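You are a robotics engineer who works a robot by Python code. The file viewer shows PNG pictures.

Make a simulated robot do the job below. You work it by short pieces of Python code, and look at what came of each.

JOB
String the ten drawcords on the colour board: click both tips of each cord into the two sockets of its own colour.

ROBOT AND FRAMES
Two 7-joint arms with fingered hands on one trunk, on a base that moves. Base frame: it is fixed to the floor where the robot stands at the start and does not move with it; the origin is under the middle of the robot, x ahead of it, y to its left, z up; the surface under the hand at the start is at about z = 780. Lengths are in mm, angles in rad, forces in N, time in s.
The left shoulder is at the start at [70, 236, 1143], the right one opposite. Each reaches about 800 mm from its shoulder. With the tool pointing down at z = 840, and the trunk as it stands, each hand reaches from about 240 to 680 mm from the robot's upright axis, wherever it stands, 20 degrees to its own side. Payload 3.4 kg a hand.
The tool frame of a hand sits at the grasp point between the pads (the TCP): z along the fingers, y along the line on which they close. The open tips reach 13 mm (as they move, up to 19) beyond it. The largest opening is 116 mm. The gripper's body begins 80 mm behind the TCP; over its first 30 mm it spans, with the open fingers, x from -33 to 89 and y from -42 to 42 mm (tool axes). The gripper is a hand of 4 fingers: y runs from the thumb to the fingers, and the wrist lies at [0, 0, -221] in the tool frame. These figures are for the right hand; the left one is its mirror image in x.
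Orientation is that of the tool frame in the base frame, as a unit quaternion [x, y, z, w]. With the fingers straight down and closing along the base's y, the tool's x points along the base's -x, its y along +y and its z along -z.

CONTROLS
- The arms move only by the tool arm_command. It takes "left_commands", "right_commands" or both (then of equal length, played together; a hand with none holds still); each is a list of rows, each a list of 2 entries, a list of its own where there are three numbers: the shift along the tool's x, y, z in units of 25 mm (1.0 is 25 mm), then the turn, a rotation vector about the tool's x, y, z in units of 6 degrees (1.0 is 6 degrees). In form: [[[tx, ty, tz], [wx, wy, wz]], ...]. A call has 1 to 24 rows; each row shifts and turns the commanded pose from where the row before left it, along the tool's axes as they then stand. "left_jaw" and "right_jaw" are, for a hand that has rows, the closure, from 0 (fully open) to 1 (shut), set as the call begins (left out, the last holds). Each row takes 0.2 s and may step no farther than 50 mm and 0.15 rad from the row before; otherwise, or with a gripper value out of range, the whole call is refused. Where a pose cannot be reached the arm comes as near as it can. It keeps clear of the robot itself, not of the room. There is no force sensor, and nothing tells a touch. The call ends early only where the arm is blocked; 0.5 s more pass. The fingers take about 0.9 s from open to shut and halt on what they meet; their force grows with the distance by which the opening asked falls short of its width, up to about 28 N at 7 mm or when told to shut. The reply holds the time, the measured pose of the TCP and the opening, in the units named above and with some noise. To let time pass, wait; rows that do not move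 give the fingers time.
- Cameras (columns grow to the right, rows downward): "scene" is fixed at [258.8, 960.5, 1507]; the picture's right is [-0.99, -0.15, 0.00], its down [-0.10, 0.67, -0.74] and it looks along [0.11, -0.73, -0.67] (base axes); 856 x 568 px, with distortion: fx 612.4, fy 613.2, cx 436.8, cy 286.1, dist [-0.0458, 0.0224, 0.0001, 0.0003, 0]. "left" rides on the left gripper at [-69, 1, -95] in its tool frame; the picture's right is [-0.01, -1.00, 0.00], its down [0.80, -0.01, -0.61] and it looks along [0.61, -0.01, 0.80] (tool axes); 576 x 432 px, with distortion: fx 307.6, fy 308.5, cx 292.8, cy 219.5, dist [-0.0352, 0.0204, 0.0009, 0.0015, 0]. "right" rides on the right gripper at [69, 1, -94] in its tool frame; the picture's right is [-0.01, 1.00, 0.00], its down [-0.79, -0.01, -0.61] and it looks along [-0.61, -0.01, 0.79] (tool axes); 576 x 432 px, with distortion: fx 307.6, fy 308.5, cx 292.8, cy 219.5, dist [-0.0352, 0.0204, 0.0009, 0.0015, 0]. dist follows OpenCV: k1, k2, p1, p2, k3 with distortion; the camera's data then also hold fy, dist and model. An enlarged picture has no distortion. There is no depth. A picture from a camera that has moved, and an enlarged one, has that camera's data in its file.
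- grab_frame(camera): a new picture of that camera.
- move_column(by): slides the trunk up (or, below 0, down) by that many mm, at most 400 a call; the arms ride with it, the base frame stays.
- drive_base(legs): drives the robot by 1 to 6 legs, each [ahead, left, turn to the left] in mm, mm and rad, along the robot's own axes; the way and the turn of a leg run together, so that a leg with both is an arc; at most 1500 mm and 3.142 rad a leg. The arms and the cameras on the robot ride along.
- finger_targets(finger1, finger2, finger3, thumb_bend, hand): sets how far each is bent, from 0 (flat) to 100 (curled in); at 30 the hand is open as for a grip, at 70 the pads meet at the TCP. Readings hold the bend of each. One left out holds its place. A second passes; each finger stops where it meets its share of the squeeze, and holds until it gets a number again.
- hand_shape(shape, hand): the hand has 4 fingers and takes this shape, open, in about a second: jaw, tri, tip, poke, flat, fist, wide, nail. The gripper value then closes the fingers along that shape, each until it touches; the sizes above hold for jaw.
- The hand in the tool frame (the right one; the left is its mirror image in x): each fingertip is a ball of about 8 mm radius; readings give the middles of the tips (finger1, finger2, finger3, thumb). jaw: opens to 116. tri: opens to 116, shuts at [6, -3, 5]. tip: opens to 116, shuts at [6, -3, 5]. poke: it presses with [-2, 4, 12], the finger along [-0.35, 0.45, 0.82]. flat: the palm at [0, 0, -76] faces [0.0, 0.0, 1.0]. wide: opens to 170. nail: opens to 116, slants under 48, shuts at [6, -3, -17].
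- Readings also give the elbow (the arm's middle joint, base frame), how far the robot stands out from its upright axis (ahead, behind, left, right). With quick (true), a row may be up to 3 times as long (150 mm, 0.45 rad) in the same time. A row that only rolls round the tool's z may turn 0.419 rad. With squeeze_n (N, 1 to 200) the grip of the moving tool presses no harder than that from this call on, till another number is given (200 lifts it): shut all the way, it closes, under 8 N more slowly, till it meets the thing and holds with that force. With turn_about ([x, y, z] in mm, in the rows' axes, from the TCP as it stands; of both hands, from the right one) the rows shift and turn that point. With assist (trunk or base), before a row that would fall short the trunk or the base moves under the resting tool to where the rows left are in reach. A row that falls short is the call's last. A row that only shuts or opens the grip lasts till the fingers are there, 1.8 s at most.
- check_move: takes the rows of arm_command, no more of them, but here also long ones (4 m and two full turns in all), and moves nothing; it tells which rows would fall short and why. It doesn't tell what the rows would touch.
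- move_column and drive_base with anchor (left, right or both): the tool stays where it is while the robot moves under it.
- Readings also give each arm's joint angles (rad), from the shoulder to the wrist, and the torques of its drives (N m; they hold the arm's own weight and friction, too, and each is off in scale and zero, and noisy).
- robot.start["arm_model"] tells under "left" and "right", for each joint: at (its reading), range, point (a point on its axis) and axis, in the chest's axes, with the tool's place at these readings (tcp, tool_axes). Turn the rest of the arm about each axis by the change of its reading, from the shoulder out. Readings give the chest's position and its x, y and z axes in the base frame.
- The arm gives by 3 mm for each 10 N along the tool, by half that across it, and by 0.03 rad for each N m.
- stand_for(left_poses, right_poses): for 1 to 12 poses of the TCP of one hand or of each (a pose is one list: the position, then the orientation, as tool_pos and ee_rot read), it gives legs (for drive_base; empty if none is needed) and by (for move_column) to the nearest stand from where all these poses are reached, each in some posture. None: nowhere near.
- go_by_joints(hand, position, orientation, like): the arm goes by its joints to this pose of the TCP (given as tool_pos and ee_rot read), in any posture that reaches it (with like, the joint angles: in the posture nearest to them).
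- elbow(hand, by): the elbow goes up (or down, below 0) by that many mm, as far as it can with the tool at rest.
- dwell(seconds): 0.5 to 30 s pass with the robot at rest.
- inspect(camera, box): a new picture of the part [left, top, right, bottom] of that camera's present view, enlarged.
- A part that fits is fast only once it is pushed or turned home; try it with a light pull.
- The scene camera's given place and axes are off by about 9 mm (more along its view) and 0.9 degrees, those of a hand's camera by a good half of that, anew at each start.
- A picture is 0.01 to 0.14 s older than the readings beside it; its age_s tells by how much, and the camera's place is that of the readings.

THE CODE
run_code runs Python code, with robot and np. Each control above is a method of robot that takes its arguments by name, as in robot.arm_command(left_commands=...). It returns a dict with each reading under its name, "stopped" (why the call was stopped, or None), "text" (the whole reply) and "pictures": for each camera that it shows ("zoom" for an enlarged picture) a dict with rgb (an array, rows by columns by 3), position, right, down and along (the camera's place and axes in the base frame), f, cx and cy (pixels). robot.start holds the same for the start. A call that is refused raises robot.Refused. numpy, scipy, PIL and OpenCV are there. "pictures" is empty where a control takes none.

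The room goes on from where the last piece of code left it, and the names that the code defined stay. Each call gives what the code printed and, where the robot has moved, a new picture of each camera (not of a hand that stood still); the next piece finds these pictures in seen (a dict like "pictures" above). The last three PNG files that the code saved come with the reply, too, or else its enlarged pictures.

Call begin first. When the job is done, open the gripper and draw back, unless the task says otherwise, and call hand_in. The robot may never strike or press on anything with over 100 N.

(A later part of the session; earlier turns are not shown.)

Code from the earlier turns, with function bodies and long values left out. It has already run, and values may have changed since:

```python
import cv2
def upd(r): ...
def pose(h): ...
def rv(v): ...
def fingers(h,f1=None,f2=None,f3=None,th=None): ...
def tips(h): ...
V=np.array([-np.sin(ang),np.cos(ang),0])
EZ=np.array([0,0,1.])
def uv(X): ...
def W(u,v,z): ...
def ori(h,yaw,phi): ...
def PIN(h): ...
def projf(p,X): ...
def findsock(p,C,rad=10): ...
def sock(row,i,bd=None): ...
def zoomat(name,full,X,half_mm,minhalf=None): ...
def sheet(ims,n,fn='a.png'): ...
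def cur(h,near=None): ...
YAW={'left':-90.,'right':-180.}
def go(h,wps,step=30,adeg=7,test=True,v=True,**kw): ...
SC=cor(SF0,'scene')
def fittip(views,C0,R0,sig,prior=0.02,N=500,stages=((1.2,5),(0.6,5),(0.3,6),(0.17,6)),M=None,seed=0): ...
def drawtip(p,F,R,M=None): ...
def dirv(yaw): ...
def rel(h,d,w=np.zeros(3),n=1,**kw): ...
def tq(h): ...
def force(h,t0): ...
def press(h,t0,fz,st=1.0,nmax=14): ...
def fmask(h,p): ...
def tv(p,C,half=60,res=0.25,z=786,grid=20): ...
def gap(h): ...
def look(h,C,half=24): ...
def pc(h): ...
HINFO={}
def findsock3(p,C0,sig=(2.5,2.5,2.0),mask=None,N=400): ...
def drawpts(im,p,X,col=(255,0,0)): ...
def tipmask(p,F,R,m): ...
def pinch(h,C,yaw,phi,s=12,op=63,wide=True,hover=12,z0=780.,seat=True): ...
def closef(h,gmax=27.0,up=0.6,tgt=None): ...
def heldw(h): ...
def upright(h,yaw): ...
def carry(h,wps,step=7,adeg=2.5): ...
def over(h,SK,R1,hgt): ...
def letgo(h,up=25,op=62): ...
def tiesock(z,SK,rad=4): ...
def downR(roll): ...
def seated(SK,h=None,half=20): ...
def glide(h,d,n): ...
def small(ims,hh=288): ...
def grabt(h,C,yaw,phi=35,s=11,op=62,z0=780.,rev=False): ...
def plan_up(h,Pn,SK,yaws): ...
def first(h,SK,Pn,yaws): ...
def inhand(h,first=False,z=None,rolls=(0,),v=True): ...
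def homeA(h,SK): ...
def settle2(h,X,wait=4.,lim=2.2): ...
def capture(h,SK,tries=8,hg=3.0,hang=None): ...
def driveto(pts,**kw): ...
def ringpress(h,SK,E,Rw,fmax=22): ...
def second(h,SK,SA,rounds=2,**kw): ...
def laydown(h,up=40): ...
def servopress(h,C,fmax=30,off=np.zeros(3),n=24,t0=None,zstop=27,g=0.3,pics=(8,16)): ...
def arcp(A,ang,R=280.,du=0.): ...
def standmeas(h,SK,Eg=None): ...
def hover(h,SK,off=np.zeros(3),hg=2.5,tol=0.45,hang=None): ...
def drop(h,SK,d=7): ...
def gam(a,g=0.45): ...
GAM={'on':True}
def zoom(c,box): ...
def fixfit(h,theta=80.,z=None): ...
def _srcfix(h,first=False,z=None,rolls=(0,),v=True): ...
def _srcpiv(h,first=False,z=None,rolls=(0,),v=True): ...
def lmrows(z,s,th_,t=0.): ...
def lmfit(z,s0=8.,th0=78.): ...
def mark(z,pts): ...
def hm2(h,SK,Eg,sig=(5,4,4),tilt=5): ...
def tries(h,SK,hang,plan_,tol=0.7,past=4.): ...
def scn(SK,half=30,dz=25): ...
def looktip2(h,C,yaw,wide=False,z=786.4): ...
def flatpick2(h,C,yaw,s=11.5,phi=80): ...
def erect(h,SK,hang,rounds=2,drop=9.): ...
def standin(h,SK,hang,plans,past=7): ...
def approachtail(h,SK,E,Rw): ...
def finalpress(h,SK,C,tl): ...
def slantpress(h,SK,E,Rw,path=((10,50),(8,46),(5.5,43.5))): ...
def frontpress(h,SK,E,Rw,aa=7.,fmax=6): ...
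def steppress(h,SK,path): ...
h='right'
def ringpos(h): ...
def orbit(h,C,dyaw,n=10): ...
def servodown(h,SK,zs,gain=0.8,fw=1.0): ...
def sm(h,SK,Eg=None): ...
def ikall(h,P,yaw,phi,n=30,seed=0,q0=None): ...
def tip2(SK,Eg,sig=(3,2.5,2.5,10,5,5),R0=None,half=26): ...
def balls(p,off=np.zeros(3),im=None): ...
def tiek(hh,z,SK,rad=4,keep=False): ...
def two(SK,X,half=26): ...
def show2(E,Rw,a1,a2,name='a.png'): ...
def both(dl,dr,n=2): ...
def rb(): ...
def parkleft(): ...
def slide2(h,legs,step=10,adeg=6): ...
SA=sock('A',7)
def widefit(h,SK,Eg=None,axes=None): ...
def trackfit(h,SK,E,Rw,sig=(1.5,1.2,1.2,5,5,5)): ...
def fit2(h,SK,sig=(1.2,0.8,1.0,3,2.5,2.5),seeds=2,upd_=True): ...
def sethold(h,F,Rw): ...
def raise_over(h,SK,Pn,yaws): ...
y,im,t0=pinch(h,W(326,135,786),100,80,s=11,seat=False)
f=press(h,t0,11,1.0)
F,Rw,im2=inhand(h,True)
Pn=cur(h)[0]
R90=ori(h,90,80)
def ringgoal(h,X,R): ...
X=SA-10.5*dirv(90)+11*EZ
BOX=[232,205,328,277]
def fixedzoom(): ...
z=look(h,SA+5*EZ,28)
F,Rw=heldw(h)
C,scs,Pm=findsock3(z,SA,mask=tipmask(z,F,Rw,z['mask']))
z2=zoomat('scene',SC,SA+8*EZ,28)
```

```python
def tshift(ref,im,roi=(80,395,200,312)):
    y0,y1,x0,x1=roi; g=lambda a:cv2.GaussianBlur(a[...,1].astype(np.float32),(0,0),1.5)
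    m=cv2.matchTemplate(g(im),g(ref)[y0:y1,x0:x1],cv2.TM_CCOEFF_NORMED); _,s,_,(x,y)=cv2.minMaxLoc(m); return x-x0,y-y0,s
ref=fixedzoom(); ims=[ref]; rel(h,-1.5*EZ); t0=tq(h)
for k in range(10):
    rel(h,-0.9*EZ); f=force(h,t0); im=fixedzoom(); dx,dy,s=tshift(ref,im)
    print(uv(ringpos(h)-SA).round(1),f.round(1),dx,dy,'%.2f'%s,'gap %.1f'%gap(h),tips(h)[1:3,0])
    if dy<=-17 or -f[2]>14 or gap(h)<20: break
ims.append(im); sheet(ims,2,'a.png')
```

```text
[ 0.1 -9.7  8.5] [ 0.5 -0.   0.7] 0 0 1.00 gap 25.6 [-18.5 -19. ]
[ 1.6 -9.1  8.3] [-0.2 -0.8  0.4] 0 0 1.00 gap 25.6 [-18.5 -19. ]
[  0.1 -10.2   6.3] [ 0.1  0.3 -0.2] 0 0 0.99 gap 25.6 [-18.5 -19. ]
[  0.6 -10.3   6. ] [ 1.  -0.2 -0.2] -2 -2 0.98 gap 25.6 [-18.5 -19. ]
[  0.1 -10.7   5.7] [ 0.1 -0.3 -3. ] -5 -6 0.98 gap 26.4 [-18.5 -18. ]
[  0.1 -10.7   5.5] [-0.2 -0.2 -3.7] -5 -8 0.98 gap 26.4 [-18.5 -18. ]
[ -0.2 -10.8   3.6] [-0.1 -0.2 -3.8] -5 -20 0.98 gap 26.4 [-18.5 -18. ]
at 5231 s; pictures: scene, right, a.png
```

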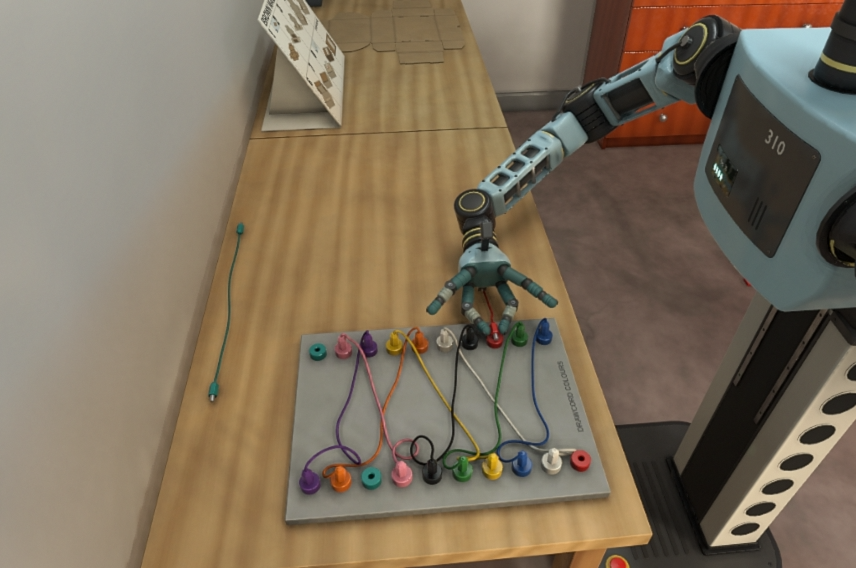

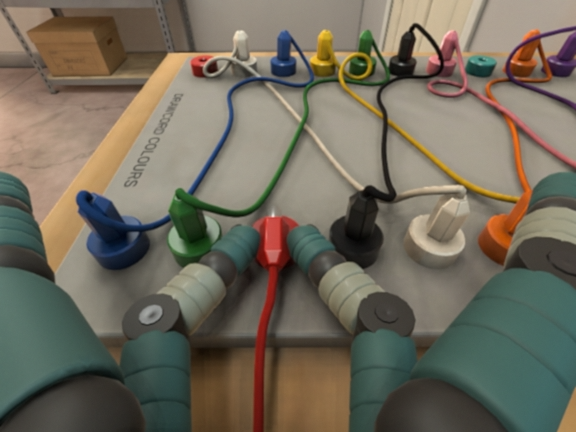

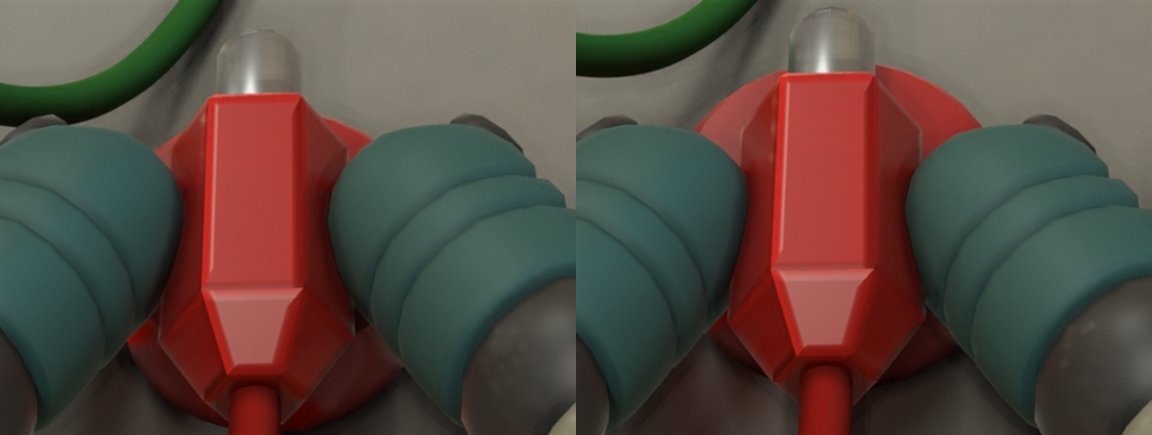

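```python
rel(h,5*EZ,n=3); i1=fixedzoom(); print(tshift(ref,i1),gap(h))
fingers(h,f2=74,f3=74); i2=fixedzoom(); print(tshift(ref,i2),gap(h),tips(h)[1:3].ravel())
upd(robot.dwell(seconds=3)); i3=fixedzoom(); print(tshift(ref,i3),gap(h),tips(h)[1:3].ravel())
sheet([i1,i2,i3],3,'a.png')
```

```text
(-6, -20, 0.984992504119873) 26.4
(56, -8, 0.7648077607154846) 25.5 [-19.4  13.7   8.1 -18.5 -11.8   5.8]
(48, -9, 0.8477957844734192) 25.6 [-18.7  12.3   6.9 -18.6 -13.3   6.2]
at 5235 s; pictures: scene, right, a.png
```

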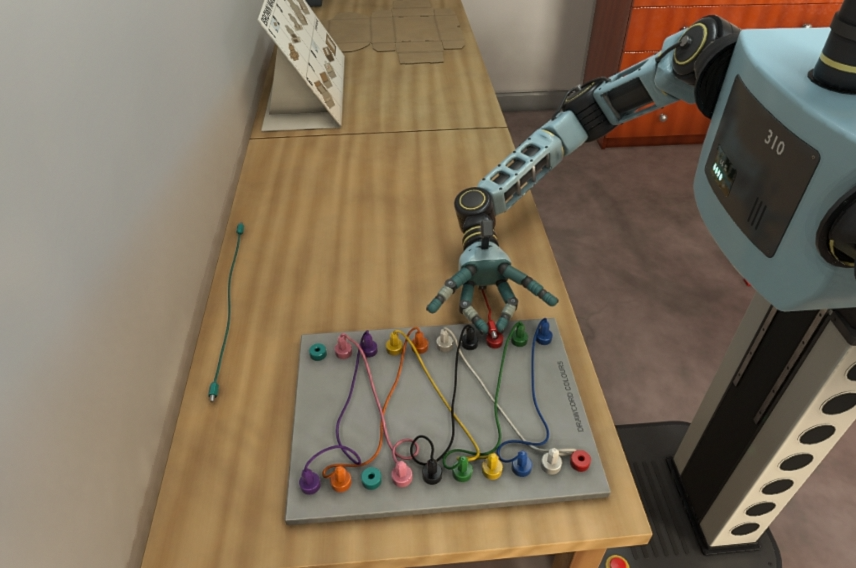

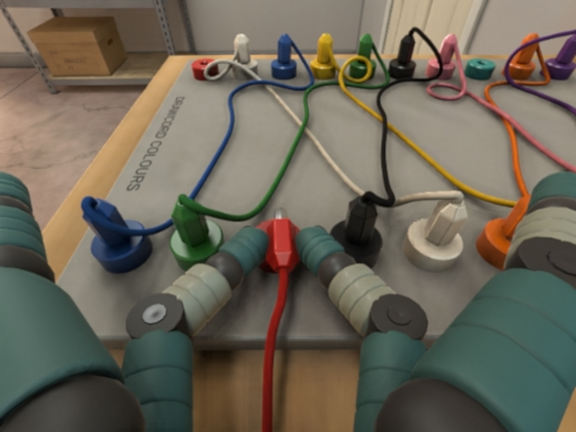

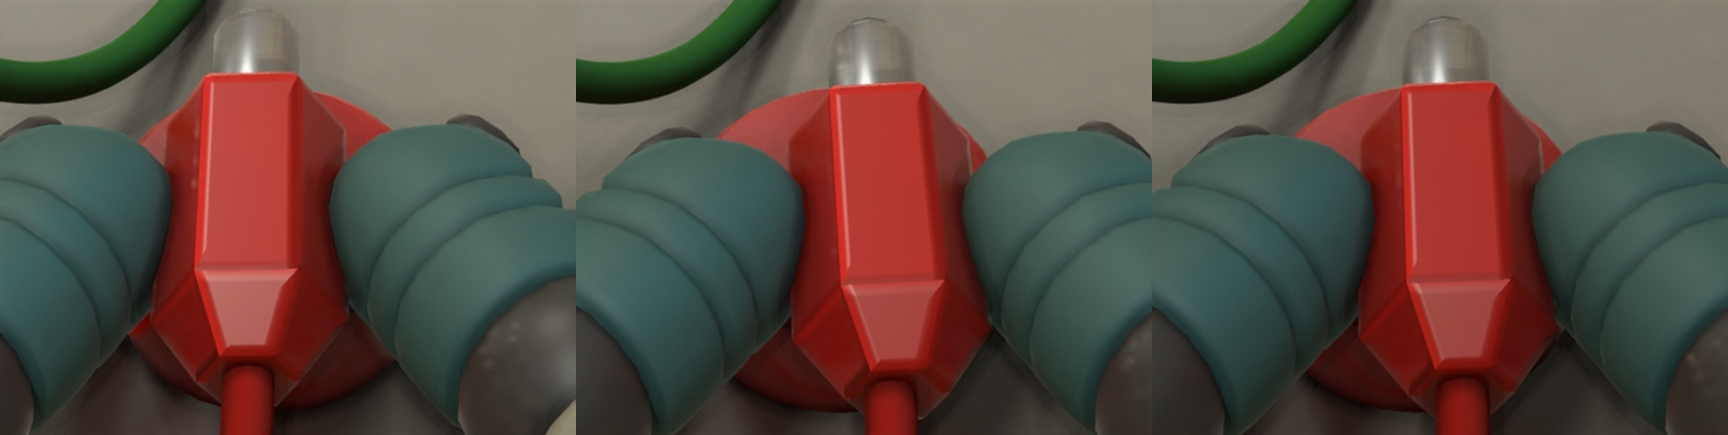

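```python
Pn=W(338,200,858)
carry(h,[(W(338,215,830),pose(h)[1]),(Pn,pose(h)[1])],step=7)
F,Rw,im=inhand(h,True)
via,yw=plan_up(h,Pn,SA,(45,135,165))
carry(h,[(Pn,ori(h,*v_)) for v_ in via]+[(Pn,upright(h,yw))],step=6,adeg=2.2); YAW[h]=yw
R1=upright(h,yw); Po=over(h,SA,R1,10); Pm=Po.copy(); Pm[2]=858
carry(h,[(Pm,R1),(Po,R1)],step=7,adeg=2)
GAM['on']=True
E,C,F2,R2,ims=fit2(h,SA); sheet([im]+ims[:1]+[cv2.resize(ims[1],(576,382))],3,'a.png')
```

```text
at [338.21 200.7  859.8 ] q [ 0.46  0.98 -0.93  1.75  2.5  -0.9  -0.17] gap 25.6
 held: s -10.8 t -0.8 theta 79.5 roll 1.6 gap 25.6
 way [(45, 20)] 45
 at [337.58 201.79 856.87] q [ 1.27  0.36 -1.46  1.67  1.31 -1.79  2.08] gap 25.6
 at [336.56 247.42 840.22] q [ 1.25  0.2  -1.5   1.52  1.29 -1.76  2.1 ] gap 25.6
 pin-hole [ 0.23 -0.   11.54] axis [ 0.01 -0.01] sc 4.83 | held says [ 0.22  0.35 12.12] [-0.  0.] tie [-0.25 -1.19] gap 25.6
at 5250 s; pictures: scene, right, a.png
```

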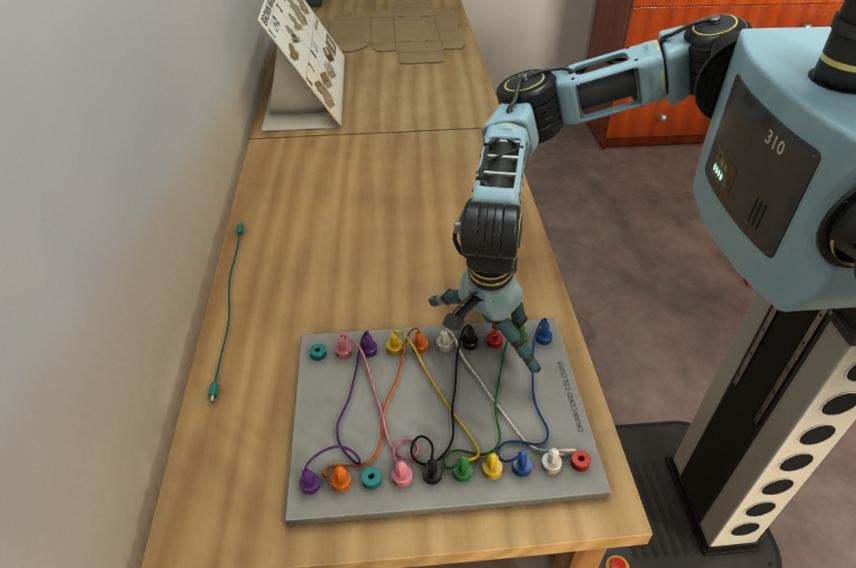

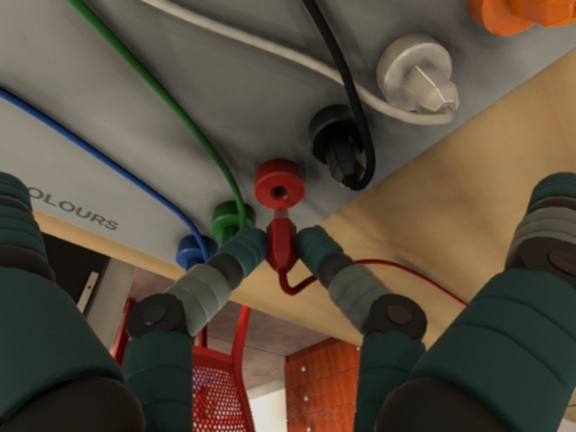

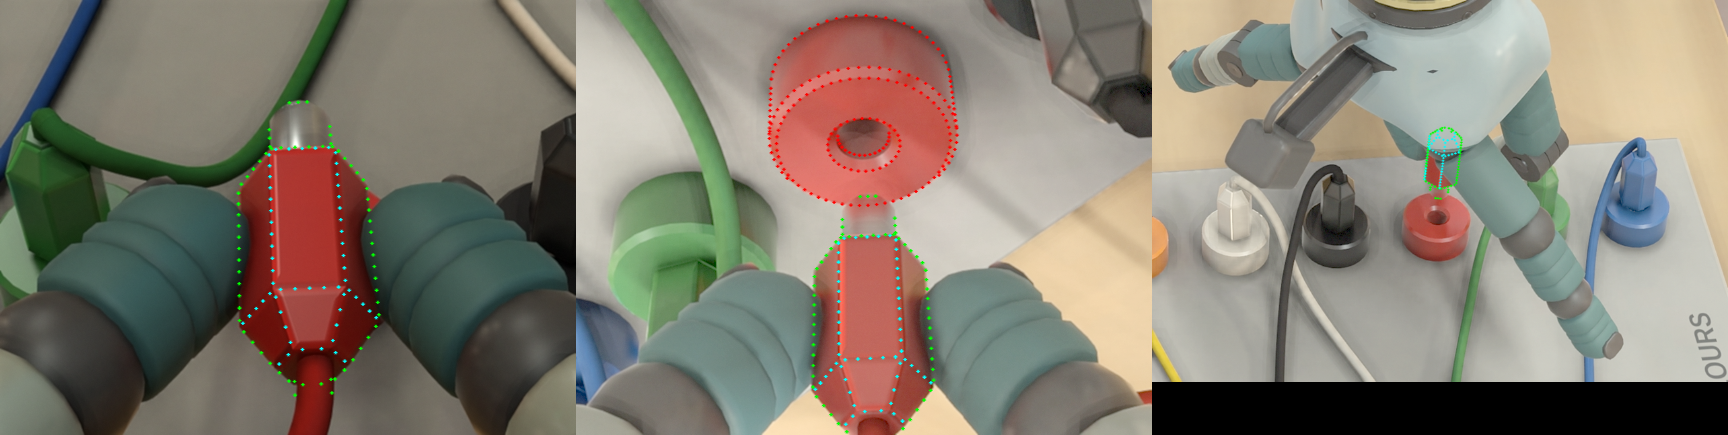

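```python
def enter2(h,SK,E,C,F2,R2,depth=-4.5):
    sethold(h,F2,R2)
    for k in range(3):
        glide(h,C+2.0*EZ-E,5); E,C,F2,R2,ims=fit2(h,SK,sig=(0.6,0.5,0.6,1.5,1.5,1.5),seeds=1)
        if np.linalg.norm((E-C)[:2])<0.7: break
    sethold(h,F2,R2); t0=tq(h); out=[ims[0]]
    for k in range(9):
        e=(E-C)*np.array([1,1,0]); d=-1.4*EZ-(0.5*e if (E-C)[2]>-1 else 0)
        glide(h,d,2); f=force(h,t0)
        E,C,F2,R2,ims=fit2(h,SK,sig=(0.8,0.6,0.8,2,2,2),seeds=1); print('   f',f.round(1)); sethold(h,F2,R2); out.append(ims[0])
        if gap(h)<20 or -f[2]>7 or (E-C)[2]<depth or R2[2,0]>-0.985: break
    sheet(small(out[:1]+out[-3:]),4,'a.png'); return E,C,F2,R2
E,C,F2,R2=enter2(h,SA,E,C,F2,R2)
```

```text
pin-hole [0.52 0.47 1.66] axis [ 0.02 -0.01] sc 4.61 | held says [0.39 0.4  1.64] [ 0.01 -0.01] tie [ 0.44 -1.91] gap 25.6
 pin-hole [0.63 0.23 1.6 ] axis [ 0.02 -0.01] sc 4.59 | held says [0.44 0.11 1.55] [ 0.01 -0.01] tie [ 0.36 -1.72] gap 25.6
 pin-hole [0.7  0.45 0.25] axis [0.02 0.  ] sc 4.62 | held says [0.53 0.22 0.34] [ 0.02 -0.01] tie [-0.27 -1.73] gap 25.6
   f [ 0.   0.7 -1.4]
 pin-hole [ 0.3   0.22 -0.45] axis [0.03 0.03] sc 4.63 | held says [ 0.31 -0.32 -0.53] [0.02 0.  ] tie [-0.41 -1.85] gap 25.6
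   f [ 0.2  0.6 -2. ]
 pin-hole [ 0.36  0.33 -1.25] axis [0.05 0.02] sc 4.70 | held says [ 0.11  0.45 -1.25] [0.03 0.03] tie [-0.49 -1.5 ] gap 25.6
   f [ 0.1  0.6 -3.2]
 pin-hole [ 0.46  0.39 -1.95] axis [0.06 0.02] sc 4.62 | held says [ 0.3   0.39 -2.13] [0.05 0.02] tie [ 0.13 -1.38] gap 25.6
   f [-0.   0.8 -3.9]
 pin-hole [ 0.4   0.4  -2.85] axis [0.08 0.05] sc 4.66 | held says [-0.08 -0.29 -3.16] [0.06 0.02] tie [ 0.45 -1.58] gap 25.6
   f [ 0.   0.7 -4.7]
 pin-hole [ 0.53  0.51 -4.2 ] axis [0.1  0.04] sc 4.60 | held says [ 0.16  0.64 -4.51] [0.08 0.05] tie [-1.18 -1.45] gap 26.5
   f [ 0.1  0.9 -5.4]
 pin-hole [ 2.07  0.16 -7.28] axis [ 0.11 -0.01] sc 3.47 | held says [ 0.33  0.47 -6.81] [0.1  0.04] tie [ 0.24 -0.28] gap 21.9
   f [ 0.1 -0.1 -2.4]
at 5257 s; pictures: scene, right, a.png
```

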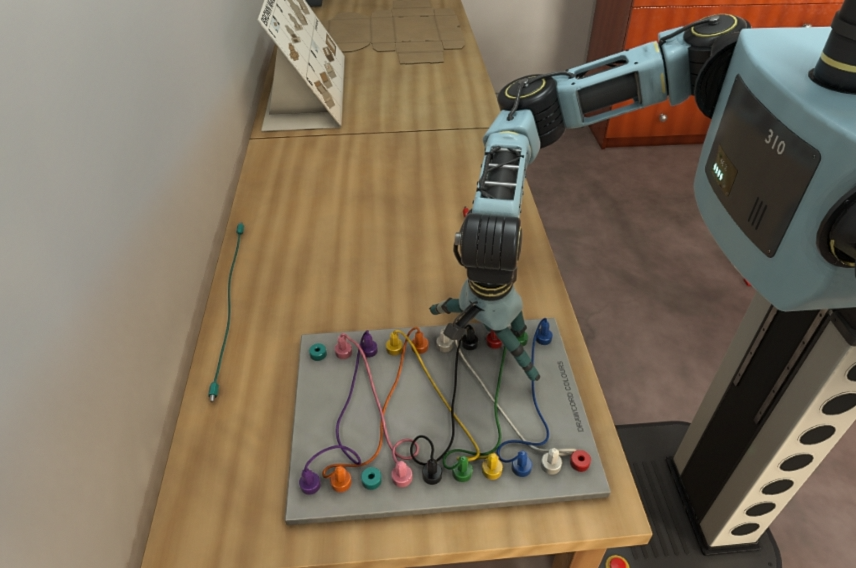

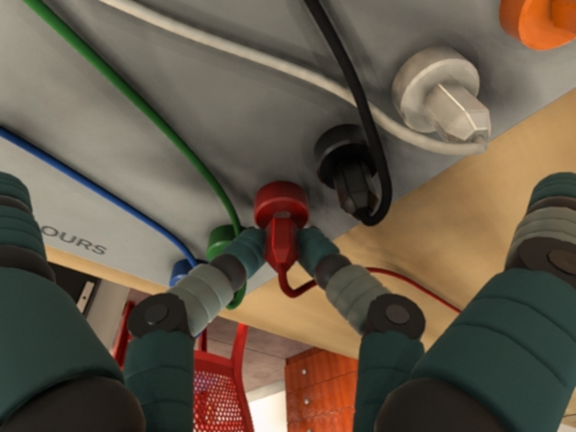

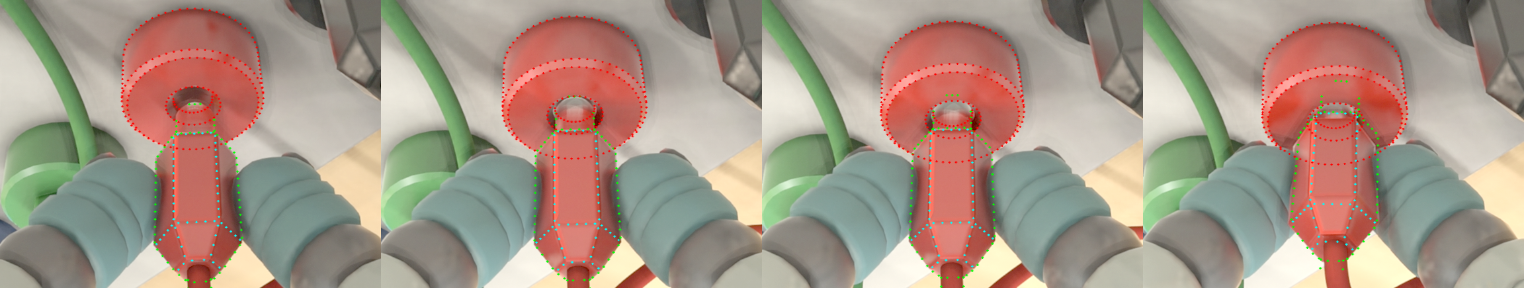

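```python
def widefit(h,SK,Eg=None,tilts=(-15,0,15),mask=True):
    a1,o1,s1=tiesock(look(h,SK+14*EZ,24),SK); a2,o2,s2=tiesock(zoomat('scene',SC,SK+14*EZ,26),SK,1.0); best=None
    if mask: a1['mask']=fmask(h,a1)
    Eg=SK if Eg is None else Eg; a=dirv(YAW[h])
    for k,(tl,ro) in enumerate([(t_,r_) for t_ in tilts for r_ in (0,30)]):
        R0=rv(np.radians(tl)*np.cross(a,EZ))@downR(YAW[h]+ro)
        o=fittip([a1,a2],Eg-20*R0[:,0],R0,[2,1.5,1.5,10,5,5],prior=0.01,N=200,stages=((1.2,4),(0.8,3),(0.4,4),(0.2,5)),seed=k)
        if best is None or o[2]>best[2]: best=o
    F,Rw,sc,mu=best; E=F+10*Rw[:,0]
    print('  pin',uv(E-SK).round(1),'axis',uv(Rw[:,0]),'sc %.2f'%sc,'tie',o1)
    sheet([drawtip(a1,F,Rw),drawtip(a2,F,Rw)],2,'a.png'); return E,Rw,o1
E,Rw,o1=widefit(h,SA,SA-4*EZ,mask=False); print(uv(ringpos(h)-SA),gap(h))
```

```text
pin [-0.  -0.1 -4. ] axis [-0.08 -0.14 -0.99] sc 4.43 tie [0.88 0.37]
[-2.71 -0.16 13.3 ] 21.9
at 5257 s; pictures: a.png
```

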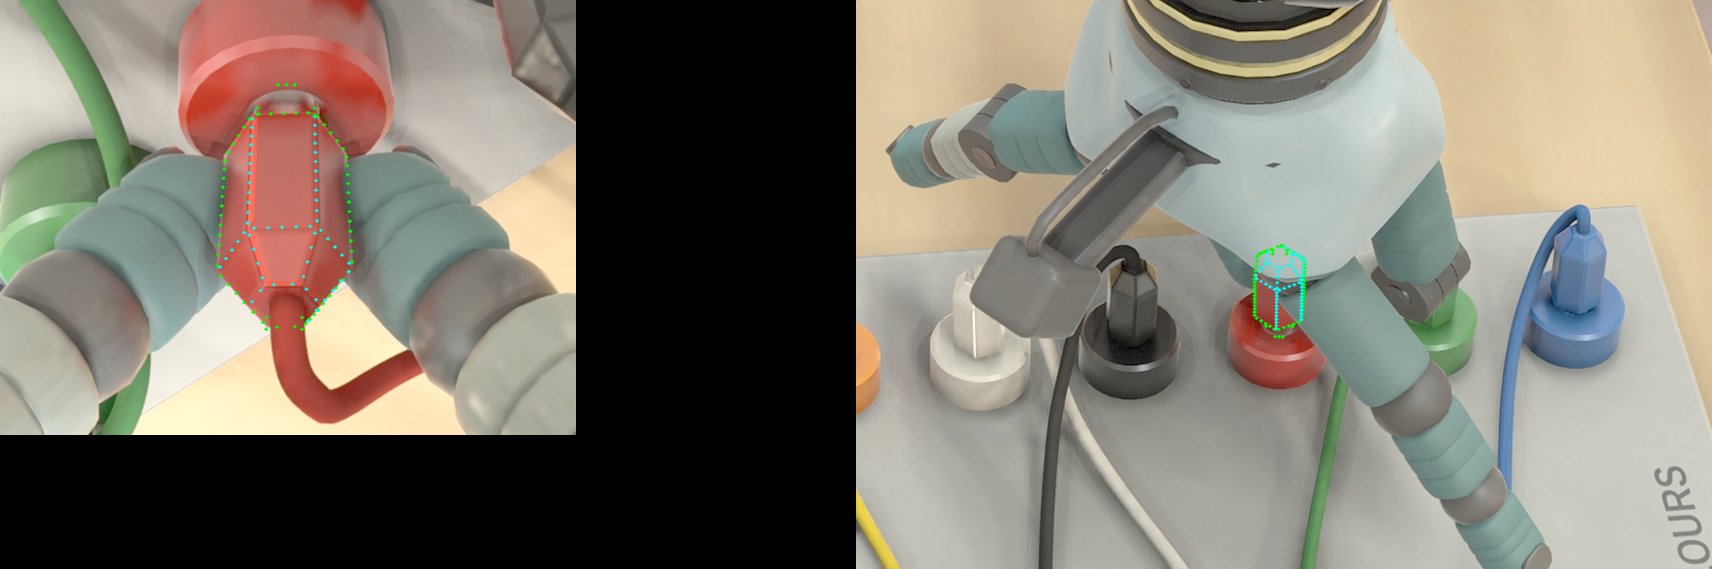

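```python
fingers(h,f2=63,f3=63); E,Rw,o1=widefit(h,SA,SA-4*EZ,tilts=(-8,8),mask=False); print(uv(ringpos(h)-SA),gap(h))
```

```text
pin [-0.2 -0.3 -4.3] axis [-0.11 -0.12 -0.99] sc 4.80 tie [1.03 0.33]
[-1.89 -0.41 14.31] 36.900000000000006
at 5258 s; pictures: scene, a.png
```

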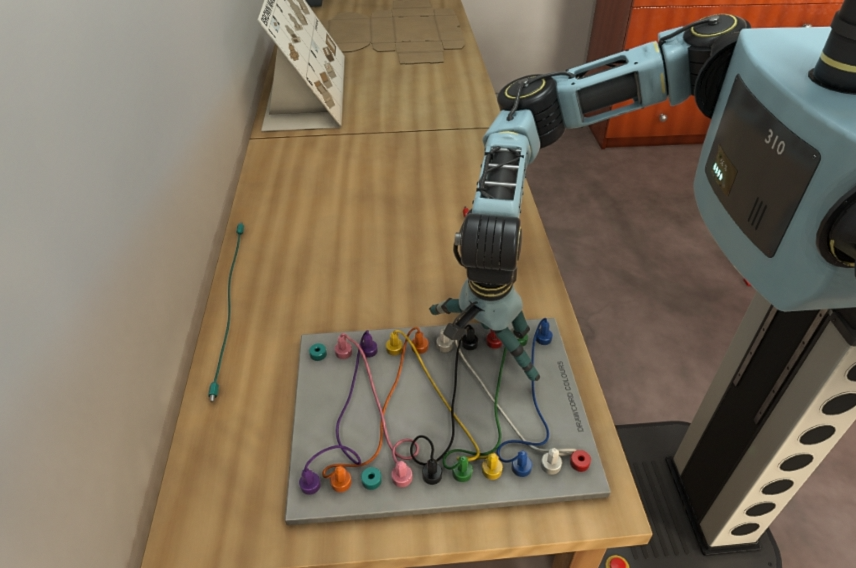

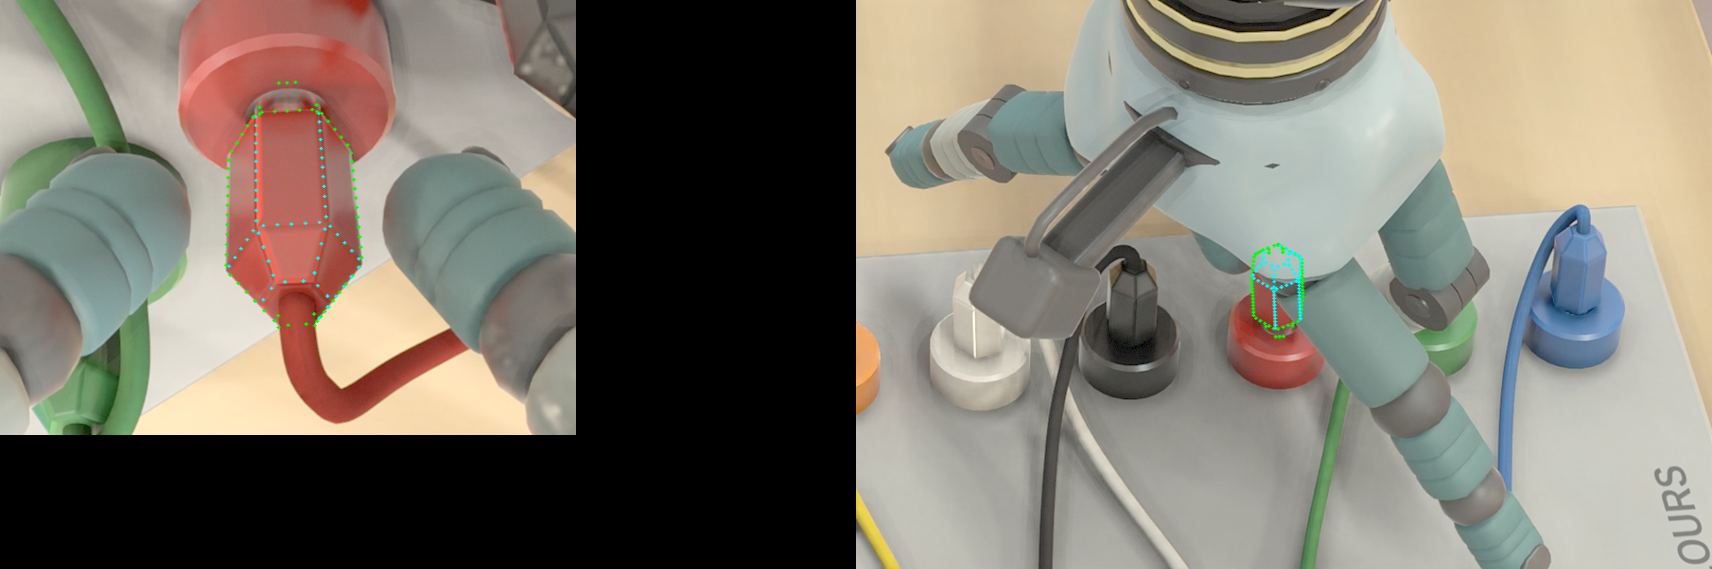

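```python
tie=W(o1[0],o1[1],0)-W(0,0,0); G=E-24*Rw[:,0]+tie
glide(h,G-ringpos(h),5); z=look(h,SA+14*EZ,24); C,_=findsock(z,SA,4); print(uv(C-SA),uv(ringpos(h)-C))
fingers(h,f2=70.5,f3=70.5); fingers(h,f2=73,f3=73); print(gap(h)); t0=tq(h)
d=(C-ringpos(h))*np.array([1,1,0]); glide(h,0.85*d-0.6*EZ,5)
E,Rw,im=trackfit(h,SA,SA-4.5*EZ,rv(np.cross(Rw[:,0],-EZ)*0.7)@Rw); ims=[im]; print(force(h,t0))
for k in range(4):
    if gap(h)<22: break
    lean=Rw[:,0]*np.array([1,1,0]); glide(h,-1.3*EZ+np.clip(12*lean,-0.8,0.8),2); f=force(h,t0)
    E,Rw,im=trackfit(h,SA,E-0.8*EZ,Rw); ims.append(im); print(f)
    if -f[2]>9 or (E-SA)[2]<-7: break
sheet(small(ims[-4:]),4,'a.png')
```

```text
[ 0.73 -0.87  0.  ] [ 2.26  1.84 18.62]
26.5
  pin [-1.5 -1.7 -3.2] axis [-0.15 -0.09 -0.98] sc 6.03 pinch [ 1.1  0.5 18.6] gap 26.5
[ 0.38 -1.49 -0.34]
  pin [-1.  -1.4 -2.1] axis [-0.16 -0.08 -0.98] sc 5.80 pinch [ 1.5 -0.5 17.8] gap 26.5
[ 0.27 -0.08 -2.9 ]
  pin [ 0.4  0.1 -2.6] axis [-0.1  -0.02 -1.  ] sc 5.83 pinch [-0.  -1.8 17.1] gap 26.5
[-0.14 -1.09 -4.32]
  pin [ 0.1 -0.1 -3. ] axis [-0.06 -0.02 -1.  ] sc 5.90 pinch [-0.5 -2.9 15.9] gap 26.5
[-0.54 -0.8  -4.21]
  pin [ 0.3  0.3 -2.9] axis [-0.04 -0.01 -1.  ] sc 6.34 pinch [-3.1 -2.2 15. ] gap 24.4
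[ 0.31 -0.55 -4.9 ]
at 5265 s; pictures: scene, a.png
```

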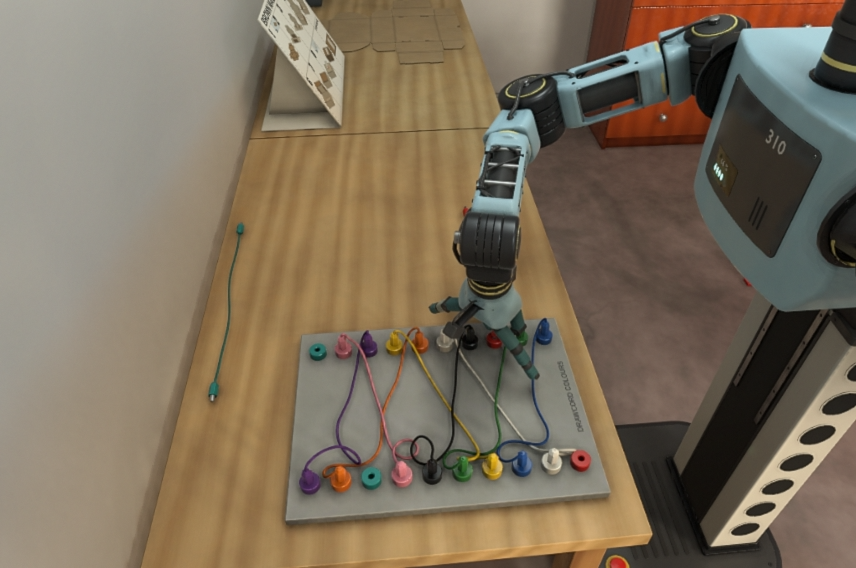

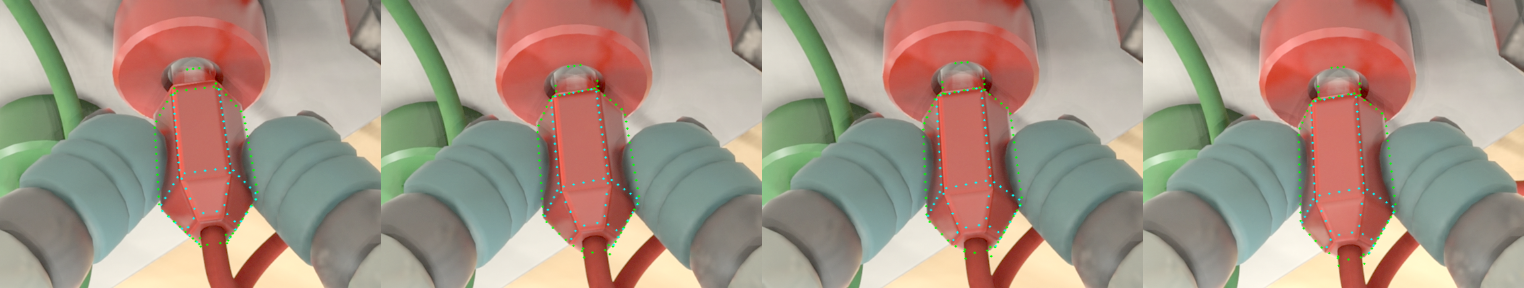

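```python
fingers(h,f2=63,f3=63); E,Rw,o1=widefit(h,SA,SA-3.5*EZ,tilts=(-6,6),mask=False); print(uv(ringpos(h)-SA),gap(h))
```

```text
pin [-1.5 -1.3 -5.5] axis [-0.03 -0.   -1.  ] sc 4.37 tie [1.74 0.42]
[-2.62 -2.51 12.19] 37.6
at 5266 s; pictures: scene, a.png
```

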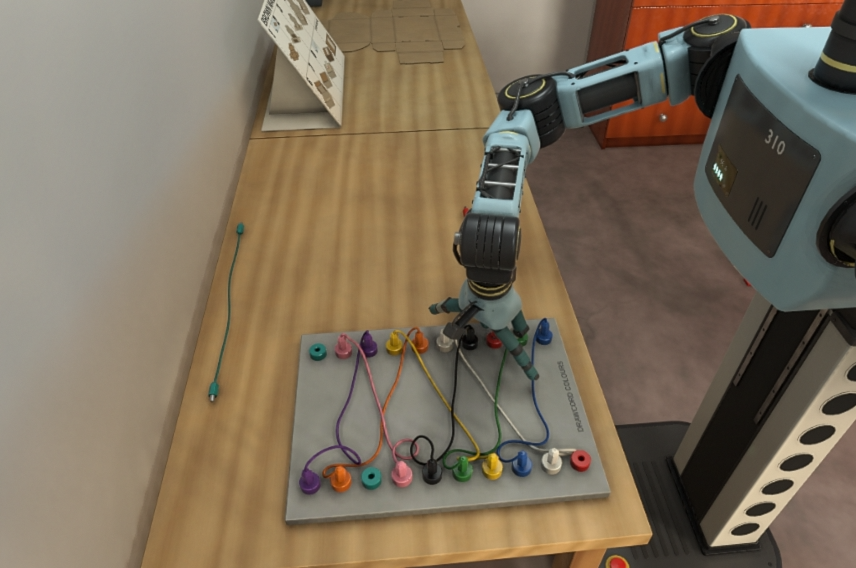

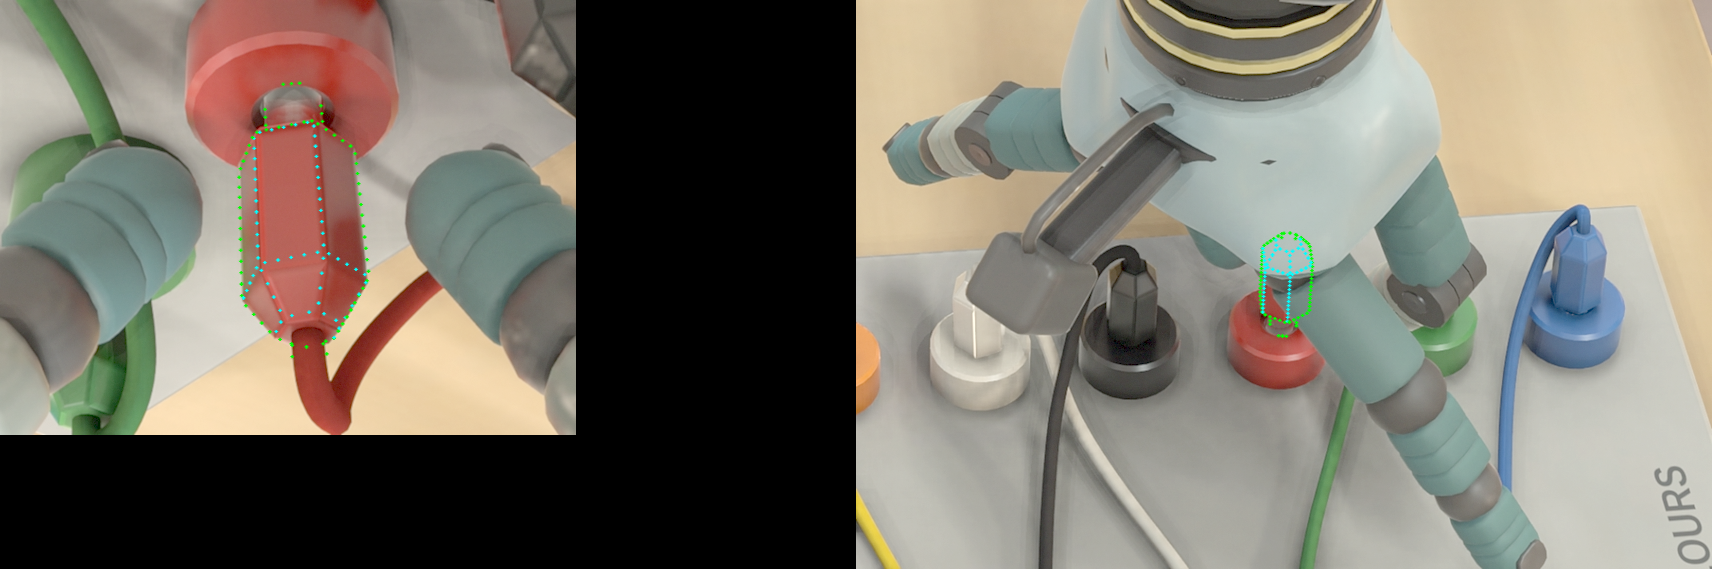

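```python
ims=homeA(h,SA); sheet(ims+[zoomat('scene',SC,SA+10*EZ,22)['rgb'][:,140:716][68:500]],3,'a.png')
```

```text
press 39.5/-1 39.4/0 37.2/1 34.6/3 34.2/5 33.6/11 33.3/15 34.6/17 34.3/20 31.3/14 31.1/19 31.5/21 30.6/25 gap 9.6
 shoulder-socket [-0.02 -0.15  1.35] axis [ 0.    0.05 -1.  ] sc 4.75
at 5283 s; pictures: scene, right, a.png
```

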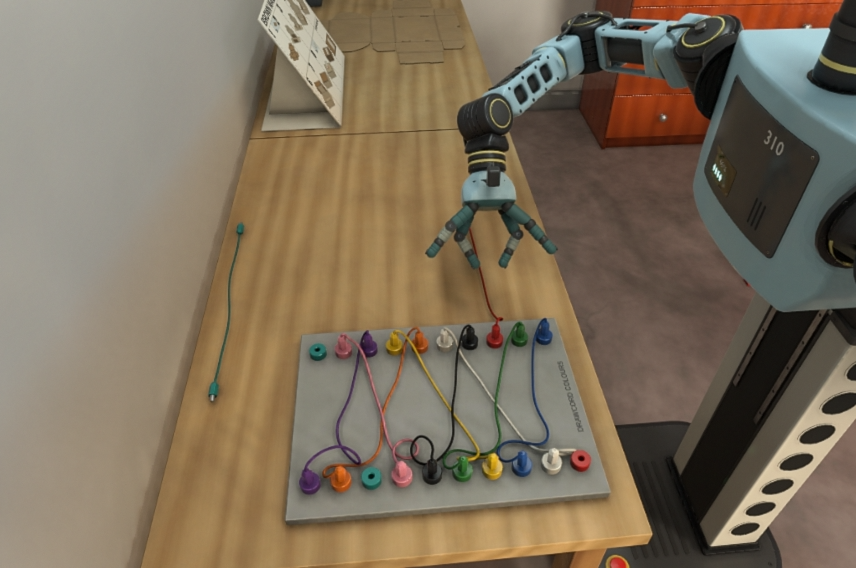

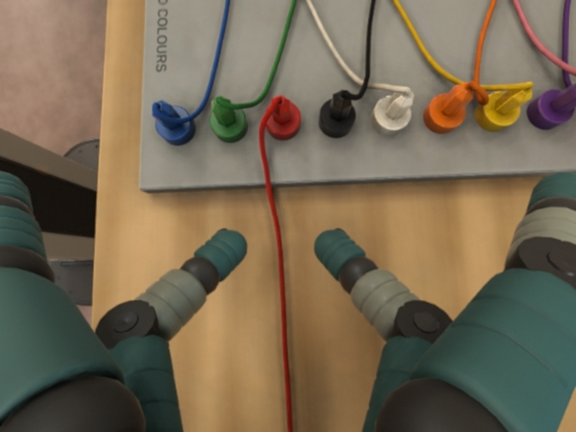

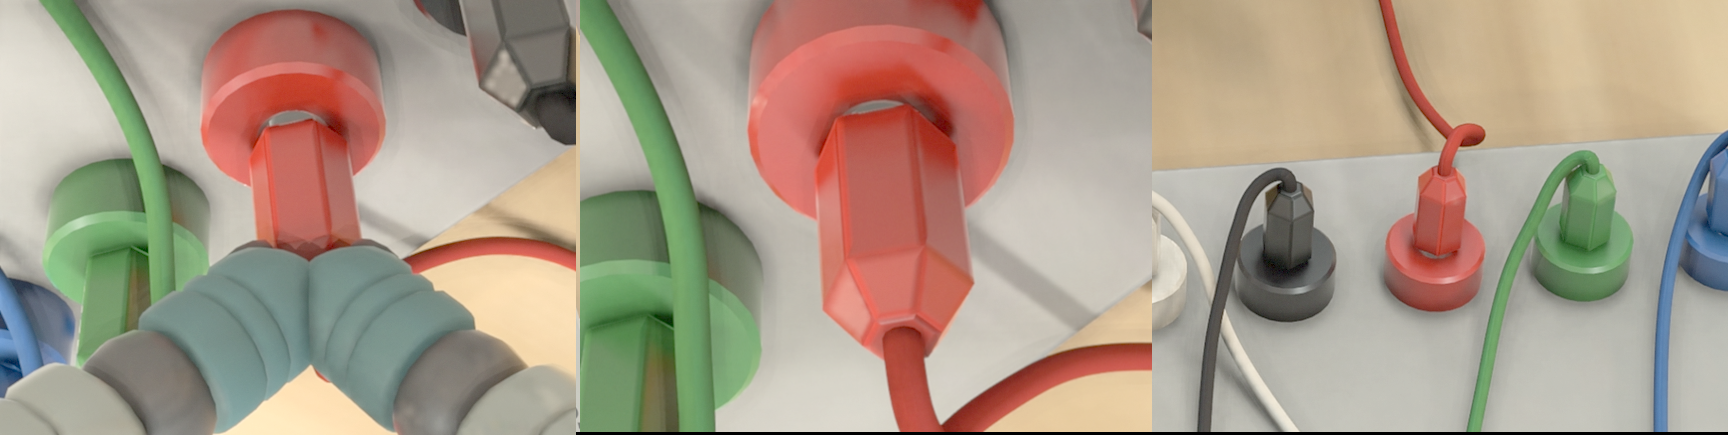

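```python
fingers(h,f2=74,f3=74)
go(h,[(SA+W(0,-20,85)-W(0,0,0),90,0),(SA+58*EZ,90,0)],step=12,v=False)
z=look(h,SA+12*EZ,30); C,sc=findsock(z,SA,4); print(uv(C-SA))
rel(h,C+42*EZ-ringpos(h),n=3); rel(h,-2*EZ)
log,ims=servopress(h,C,fmax=24,off=0.5*V,pics=(8,))
rel(h,30*EZ,n=4); fingers(h,f2=60,f3=60); d1,i2=seated(SA,h)
sheet(ims+[i2[:,-576:]],3,'a.png')
```

```text
[ 0.52 -0.32  0.  ]
[[ -0.6  -0.4  39.7   0.    0.    0.   12.9]
 [  0.5  -0.8  38.5  -0.8  -0.9   0.7  12.9]
 [  0.3  -0.2  35.9   0.1   0.3  -0.2  12.9]
 [ -0.5   0.2  35.2  -0.2   0.2  -0.7  12.9]
 [  0.7   1.7  33.8  -0.6  -1.1   0.3  12.8]
 [ -0.2   1.2  35.4  -0.    0.3  -2.3  12.8]
 [ -1.2   0.9  35.1  -0.1   0.   -3.4  12.8]
 [  0.8   1.   32.3  -0.1  -0.4  -3.9  11.8]
 [  0.2  -0.   30.3  -0.   -0.4  -5.5  12.1]
 [  0.5   0.2  29.9   0.1  -0.2  -8.6  12.1]
 [  1.2   0.9  30.4  -0.9  -0.3  -8.7  12.1]
 [ -1.6  -0.8  28.7  -0.8  -2.6 -10.6  12.1]
 [ -0.    0.9  30.6   1.5  -1.3 -12.7  11.3]
 [ -0.1   0.9  30.5   3.1  -1.6 -16.1  12.1]
 [  0.1   1.4  29.7   1.7  -2.  -17.6  12.1]
 [  0.1   1.4  29.9   2.2  -3.9 -20.7  12.1]
 [ -0.9   1.5  28.1   1.8  -4.3 -23.   12.1]
 [ -0.9   1.3  27.8   2.3  -3.7 -28.1  12.1]]
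 shoulder-socket [0.21 0.45 2.2 ] axis [-0.04  0.04 -1.  ] sc 4.78
at 5301 s; pictures: scene, right, a.png
```

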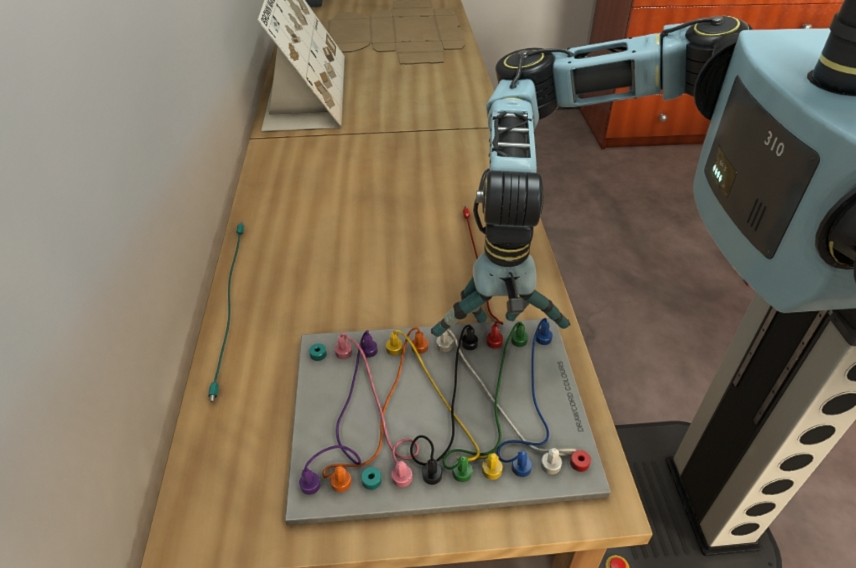

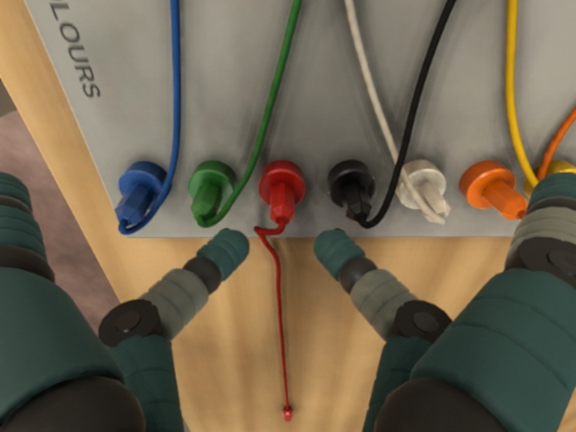

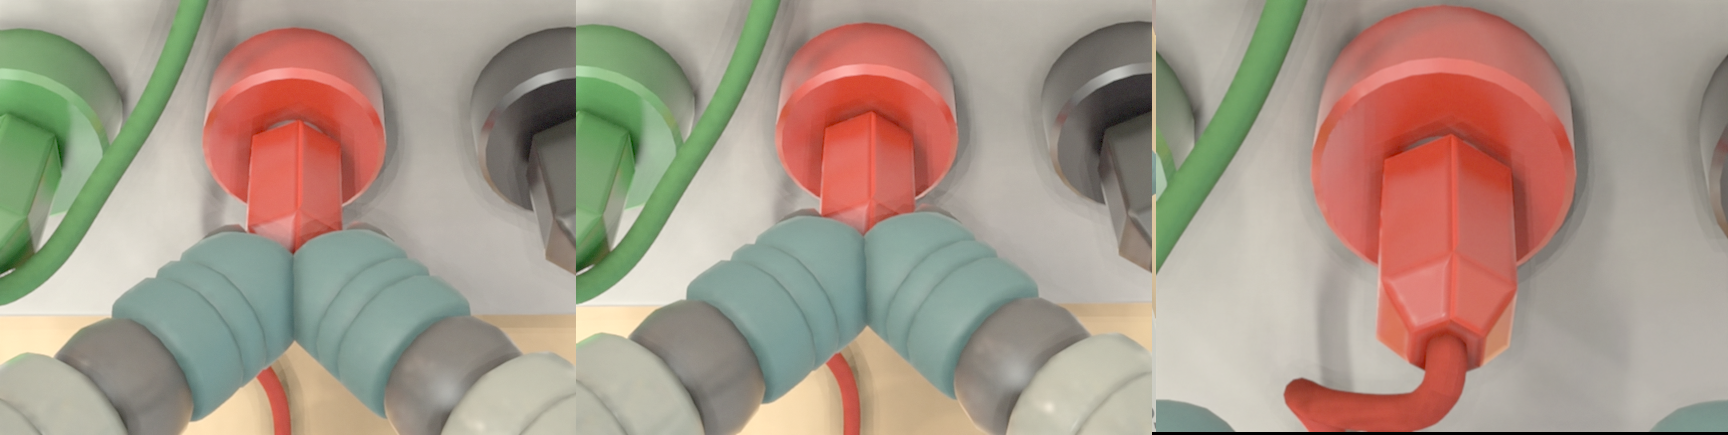

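```python
go(h,[(SA+W(0,-30,90)-W(0,0,0),90,10),(SA+W(12,-75,45)-W(0,0,0),90,80)],v=False)
i1=look(h,SA+10*EZ,20)['rgb']; i2=look(h,sock('A',8)+10*EZ,20)['rgb']; i3=zoom('scene',np.r_[projf(SC,SA+10*EZ)-[71,47],projf(SC,SA+10*EZ)+[71,47]])['rgb']
sheet([i1,i2,cv2.resize(i3[134:434,228:628],(576,432))],3,'a.png')
```

```text
at 5304 s; pictures: scene, right, a.png
```

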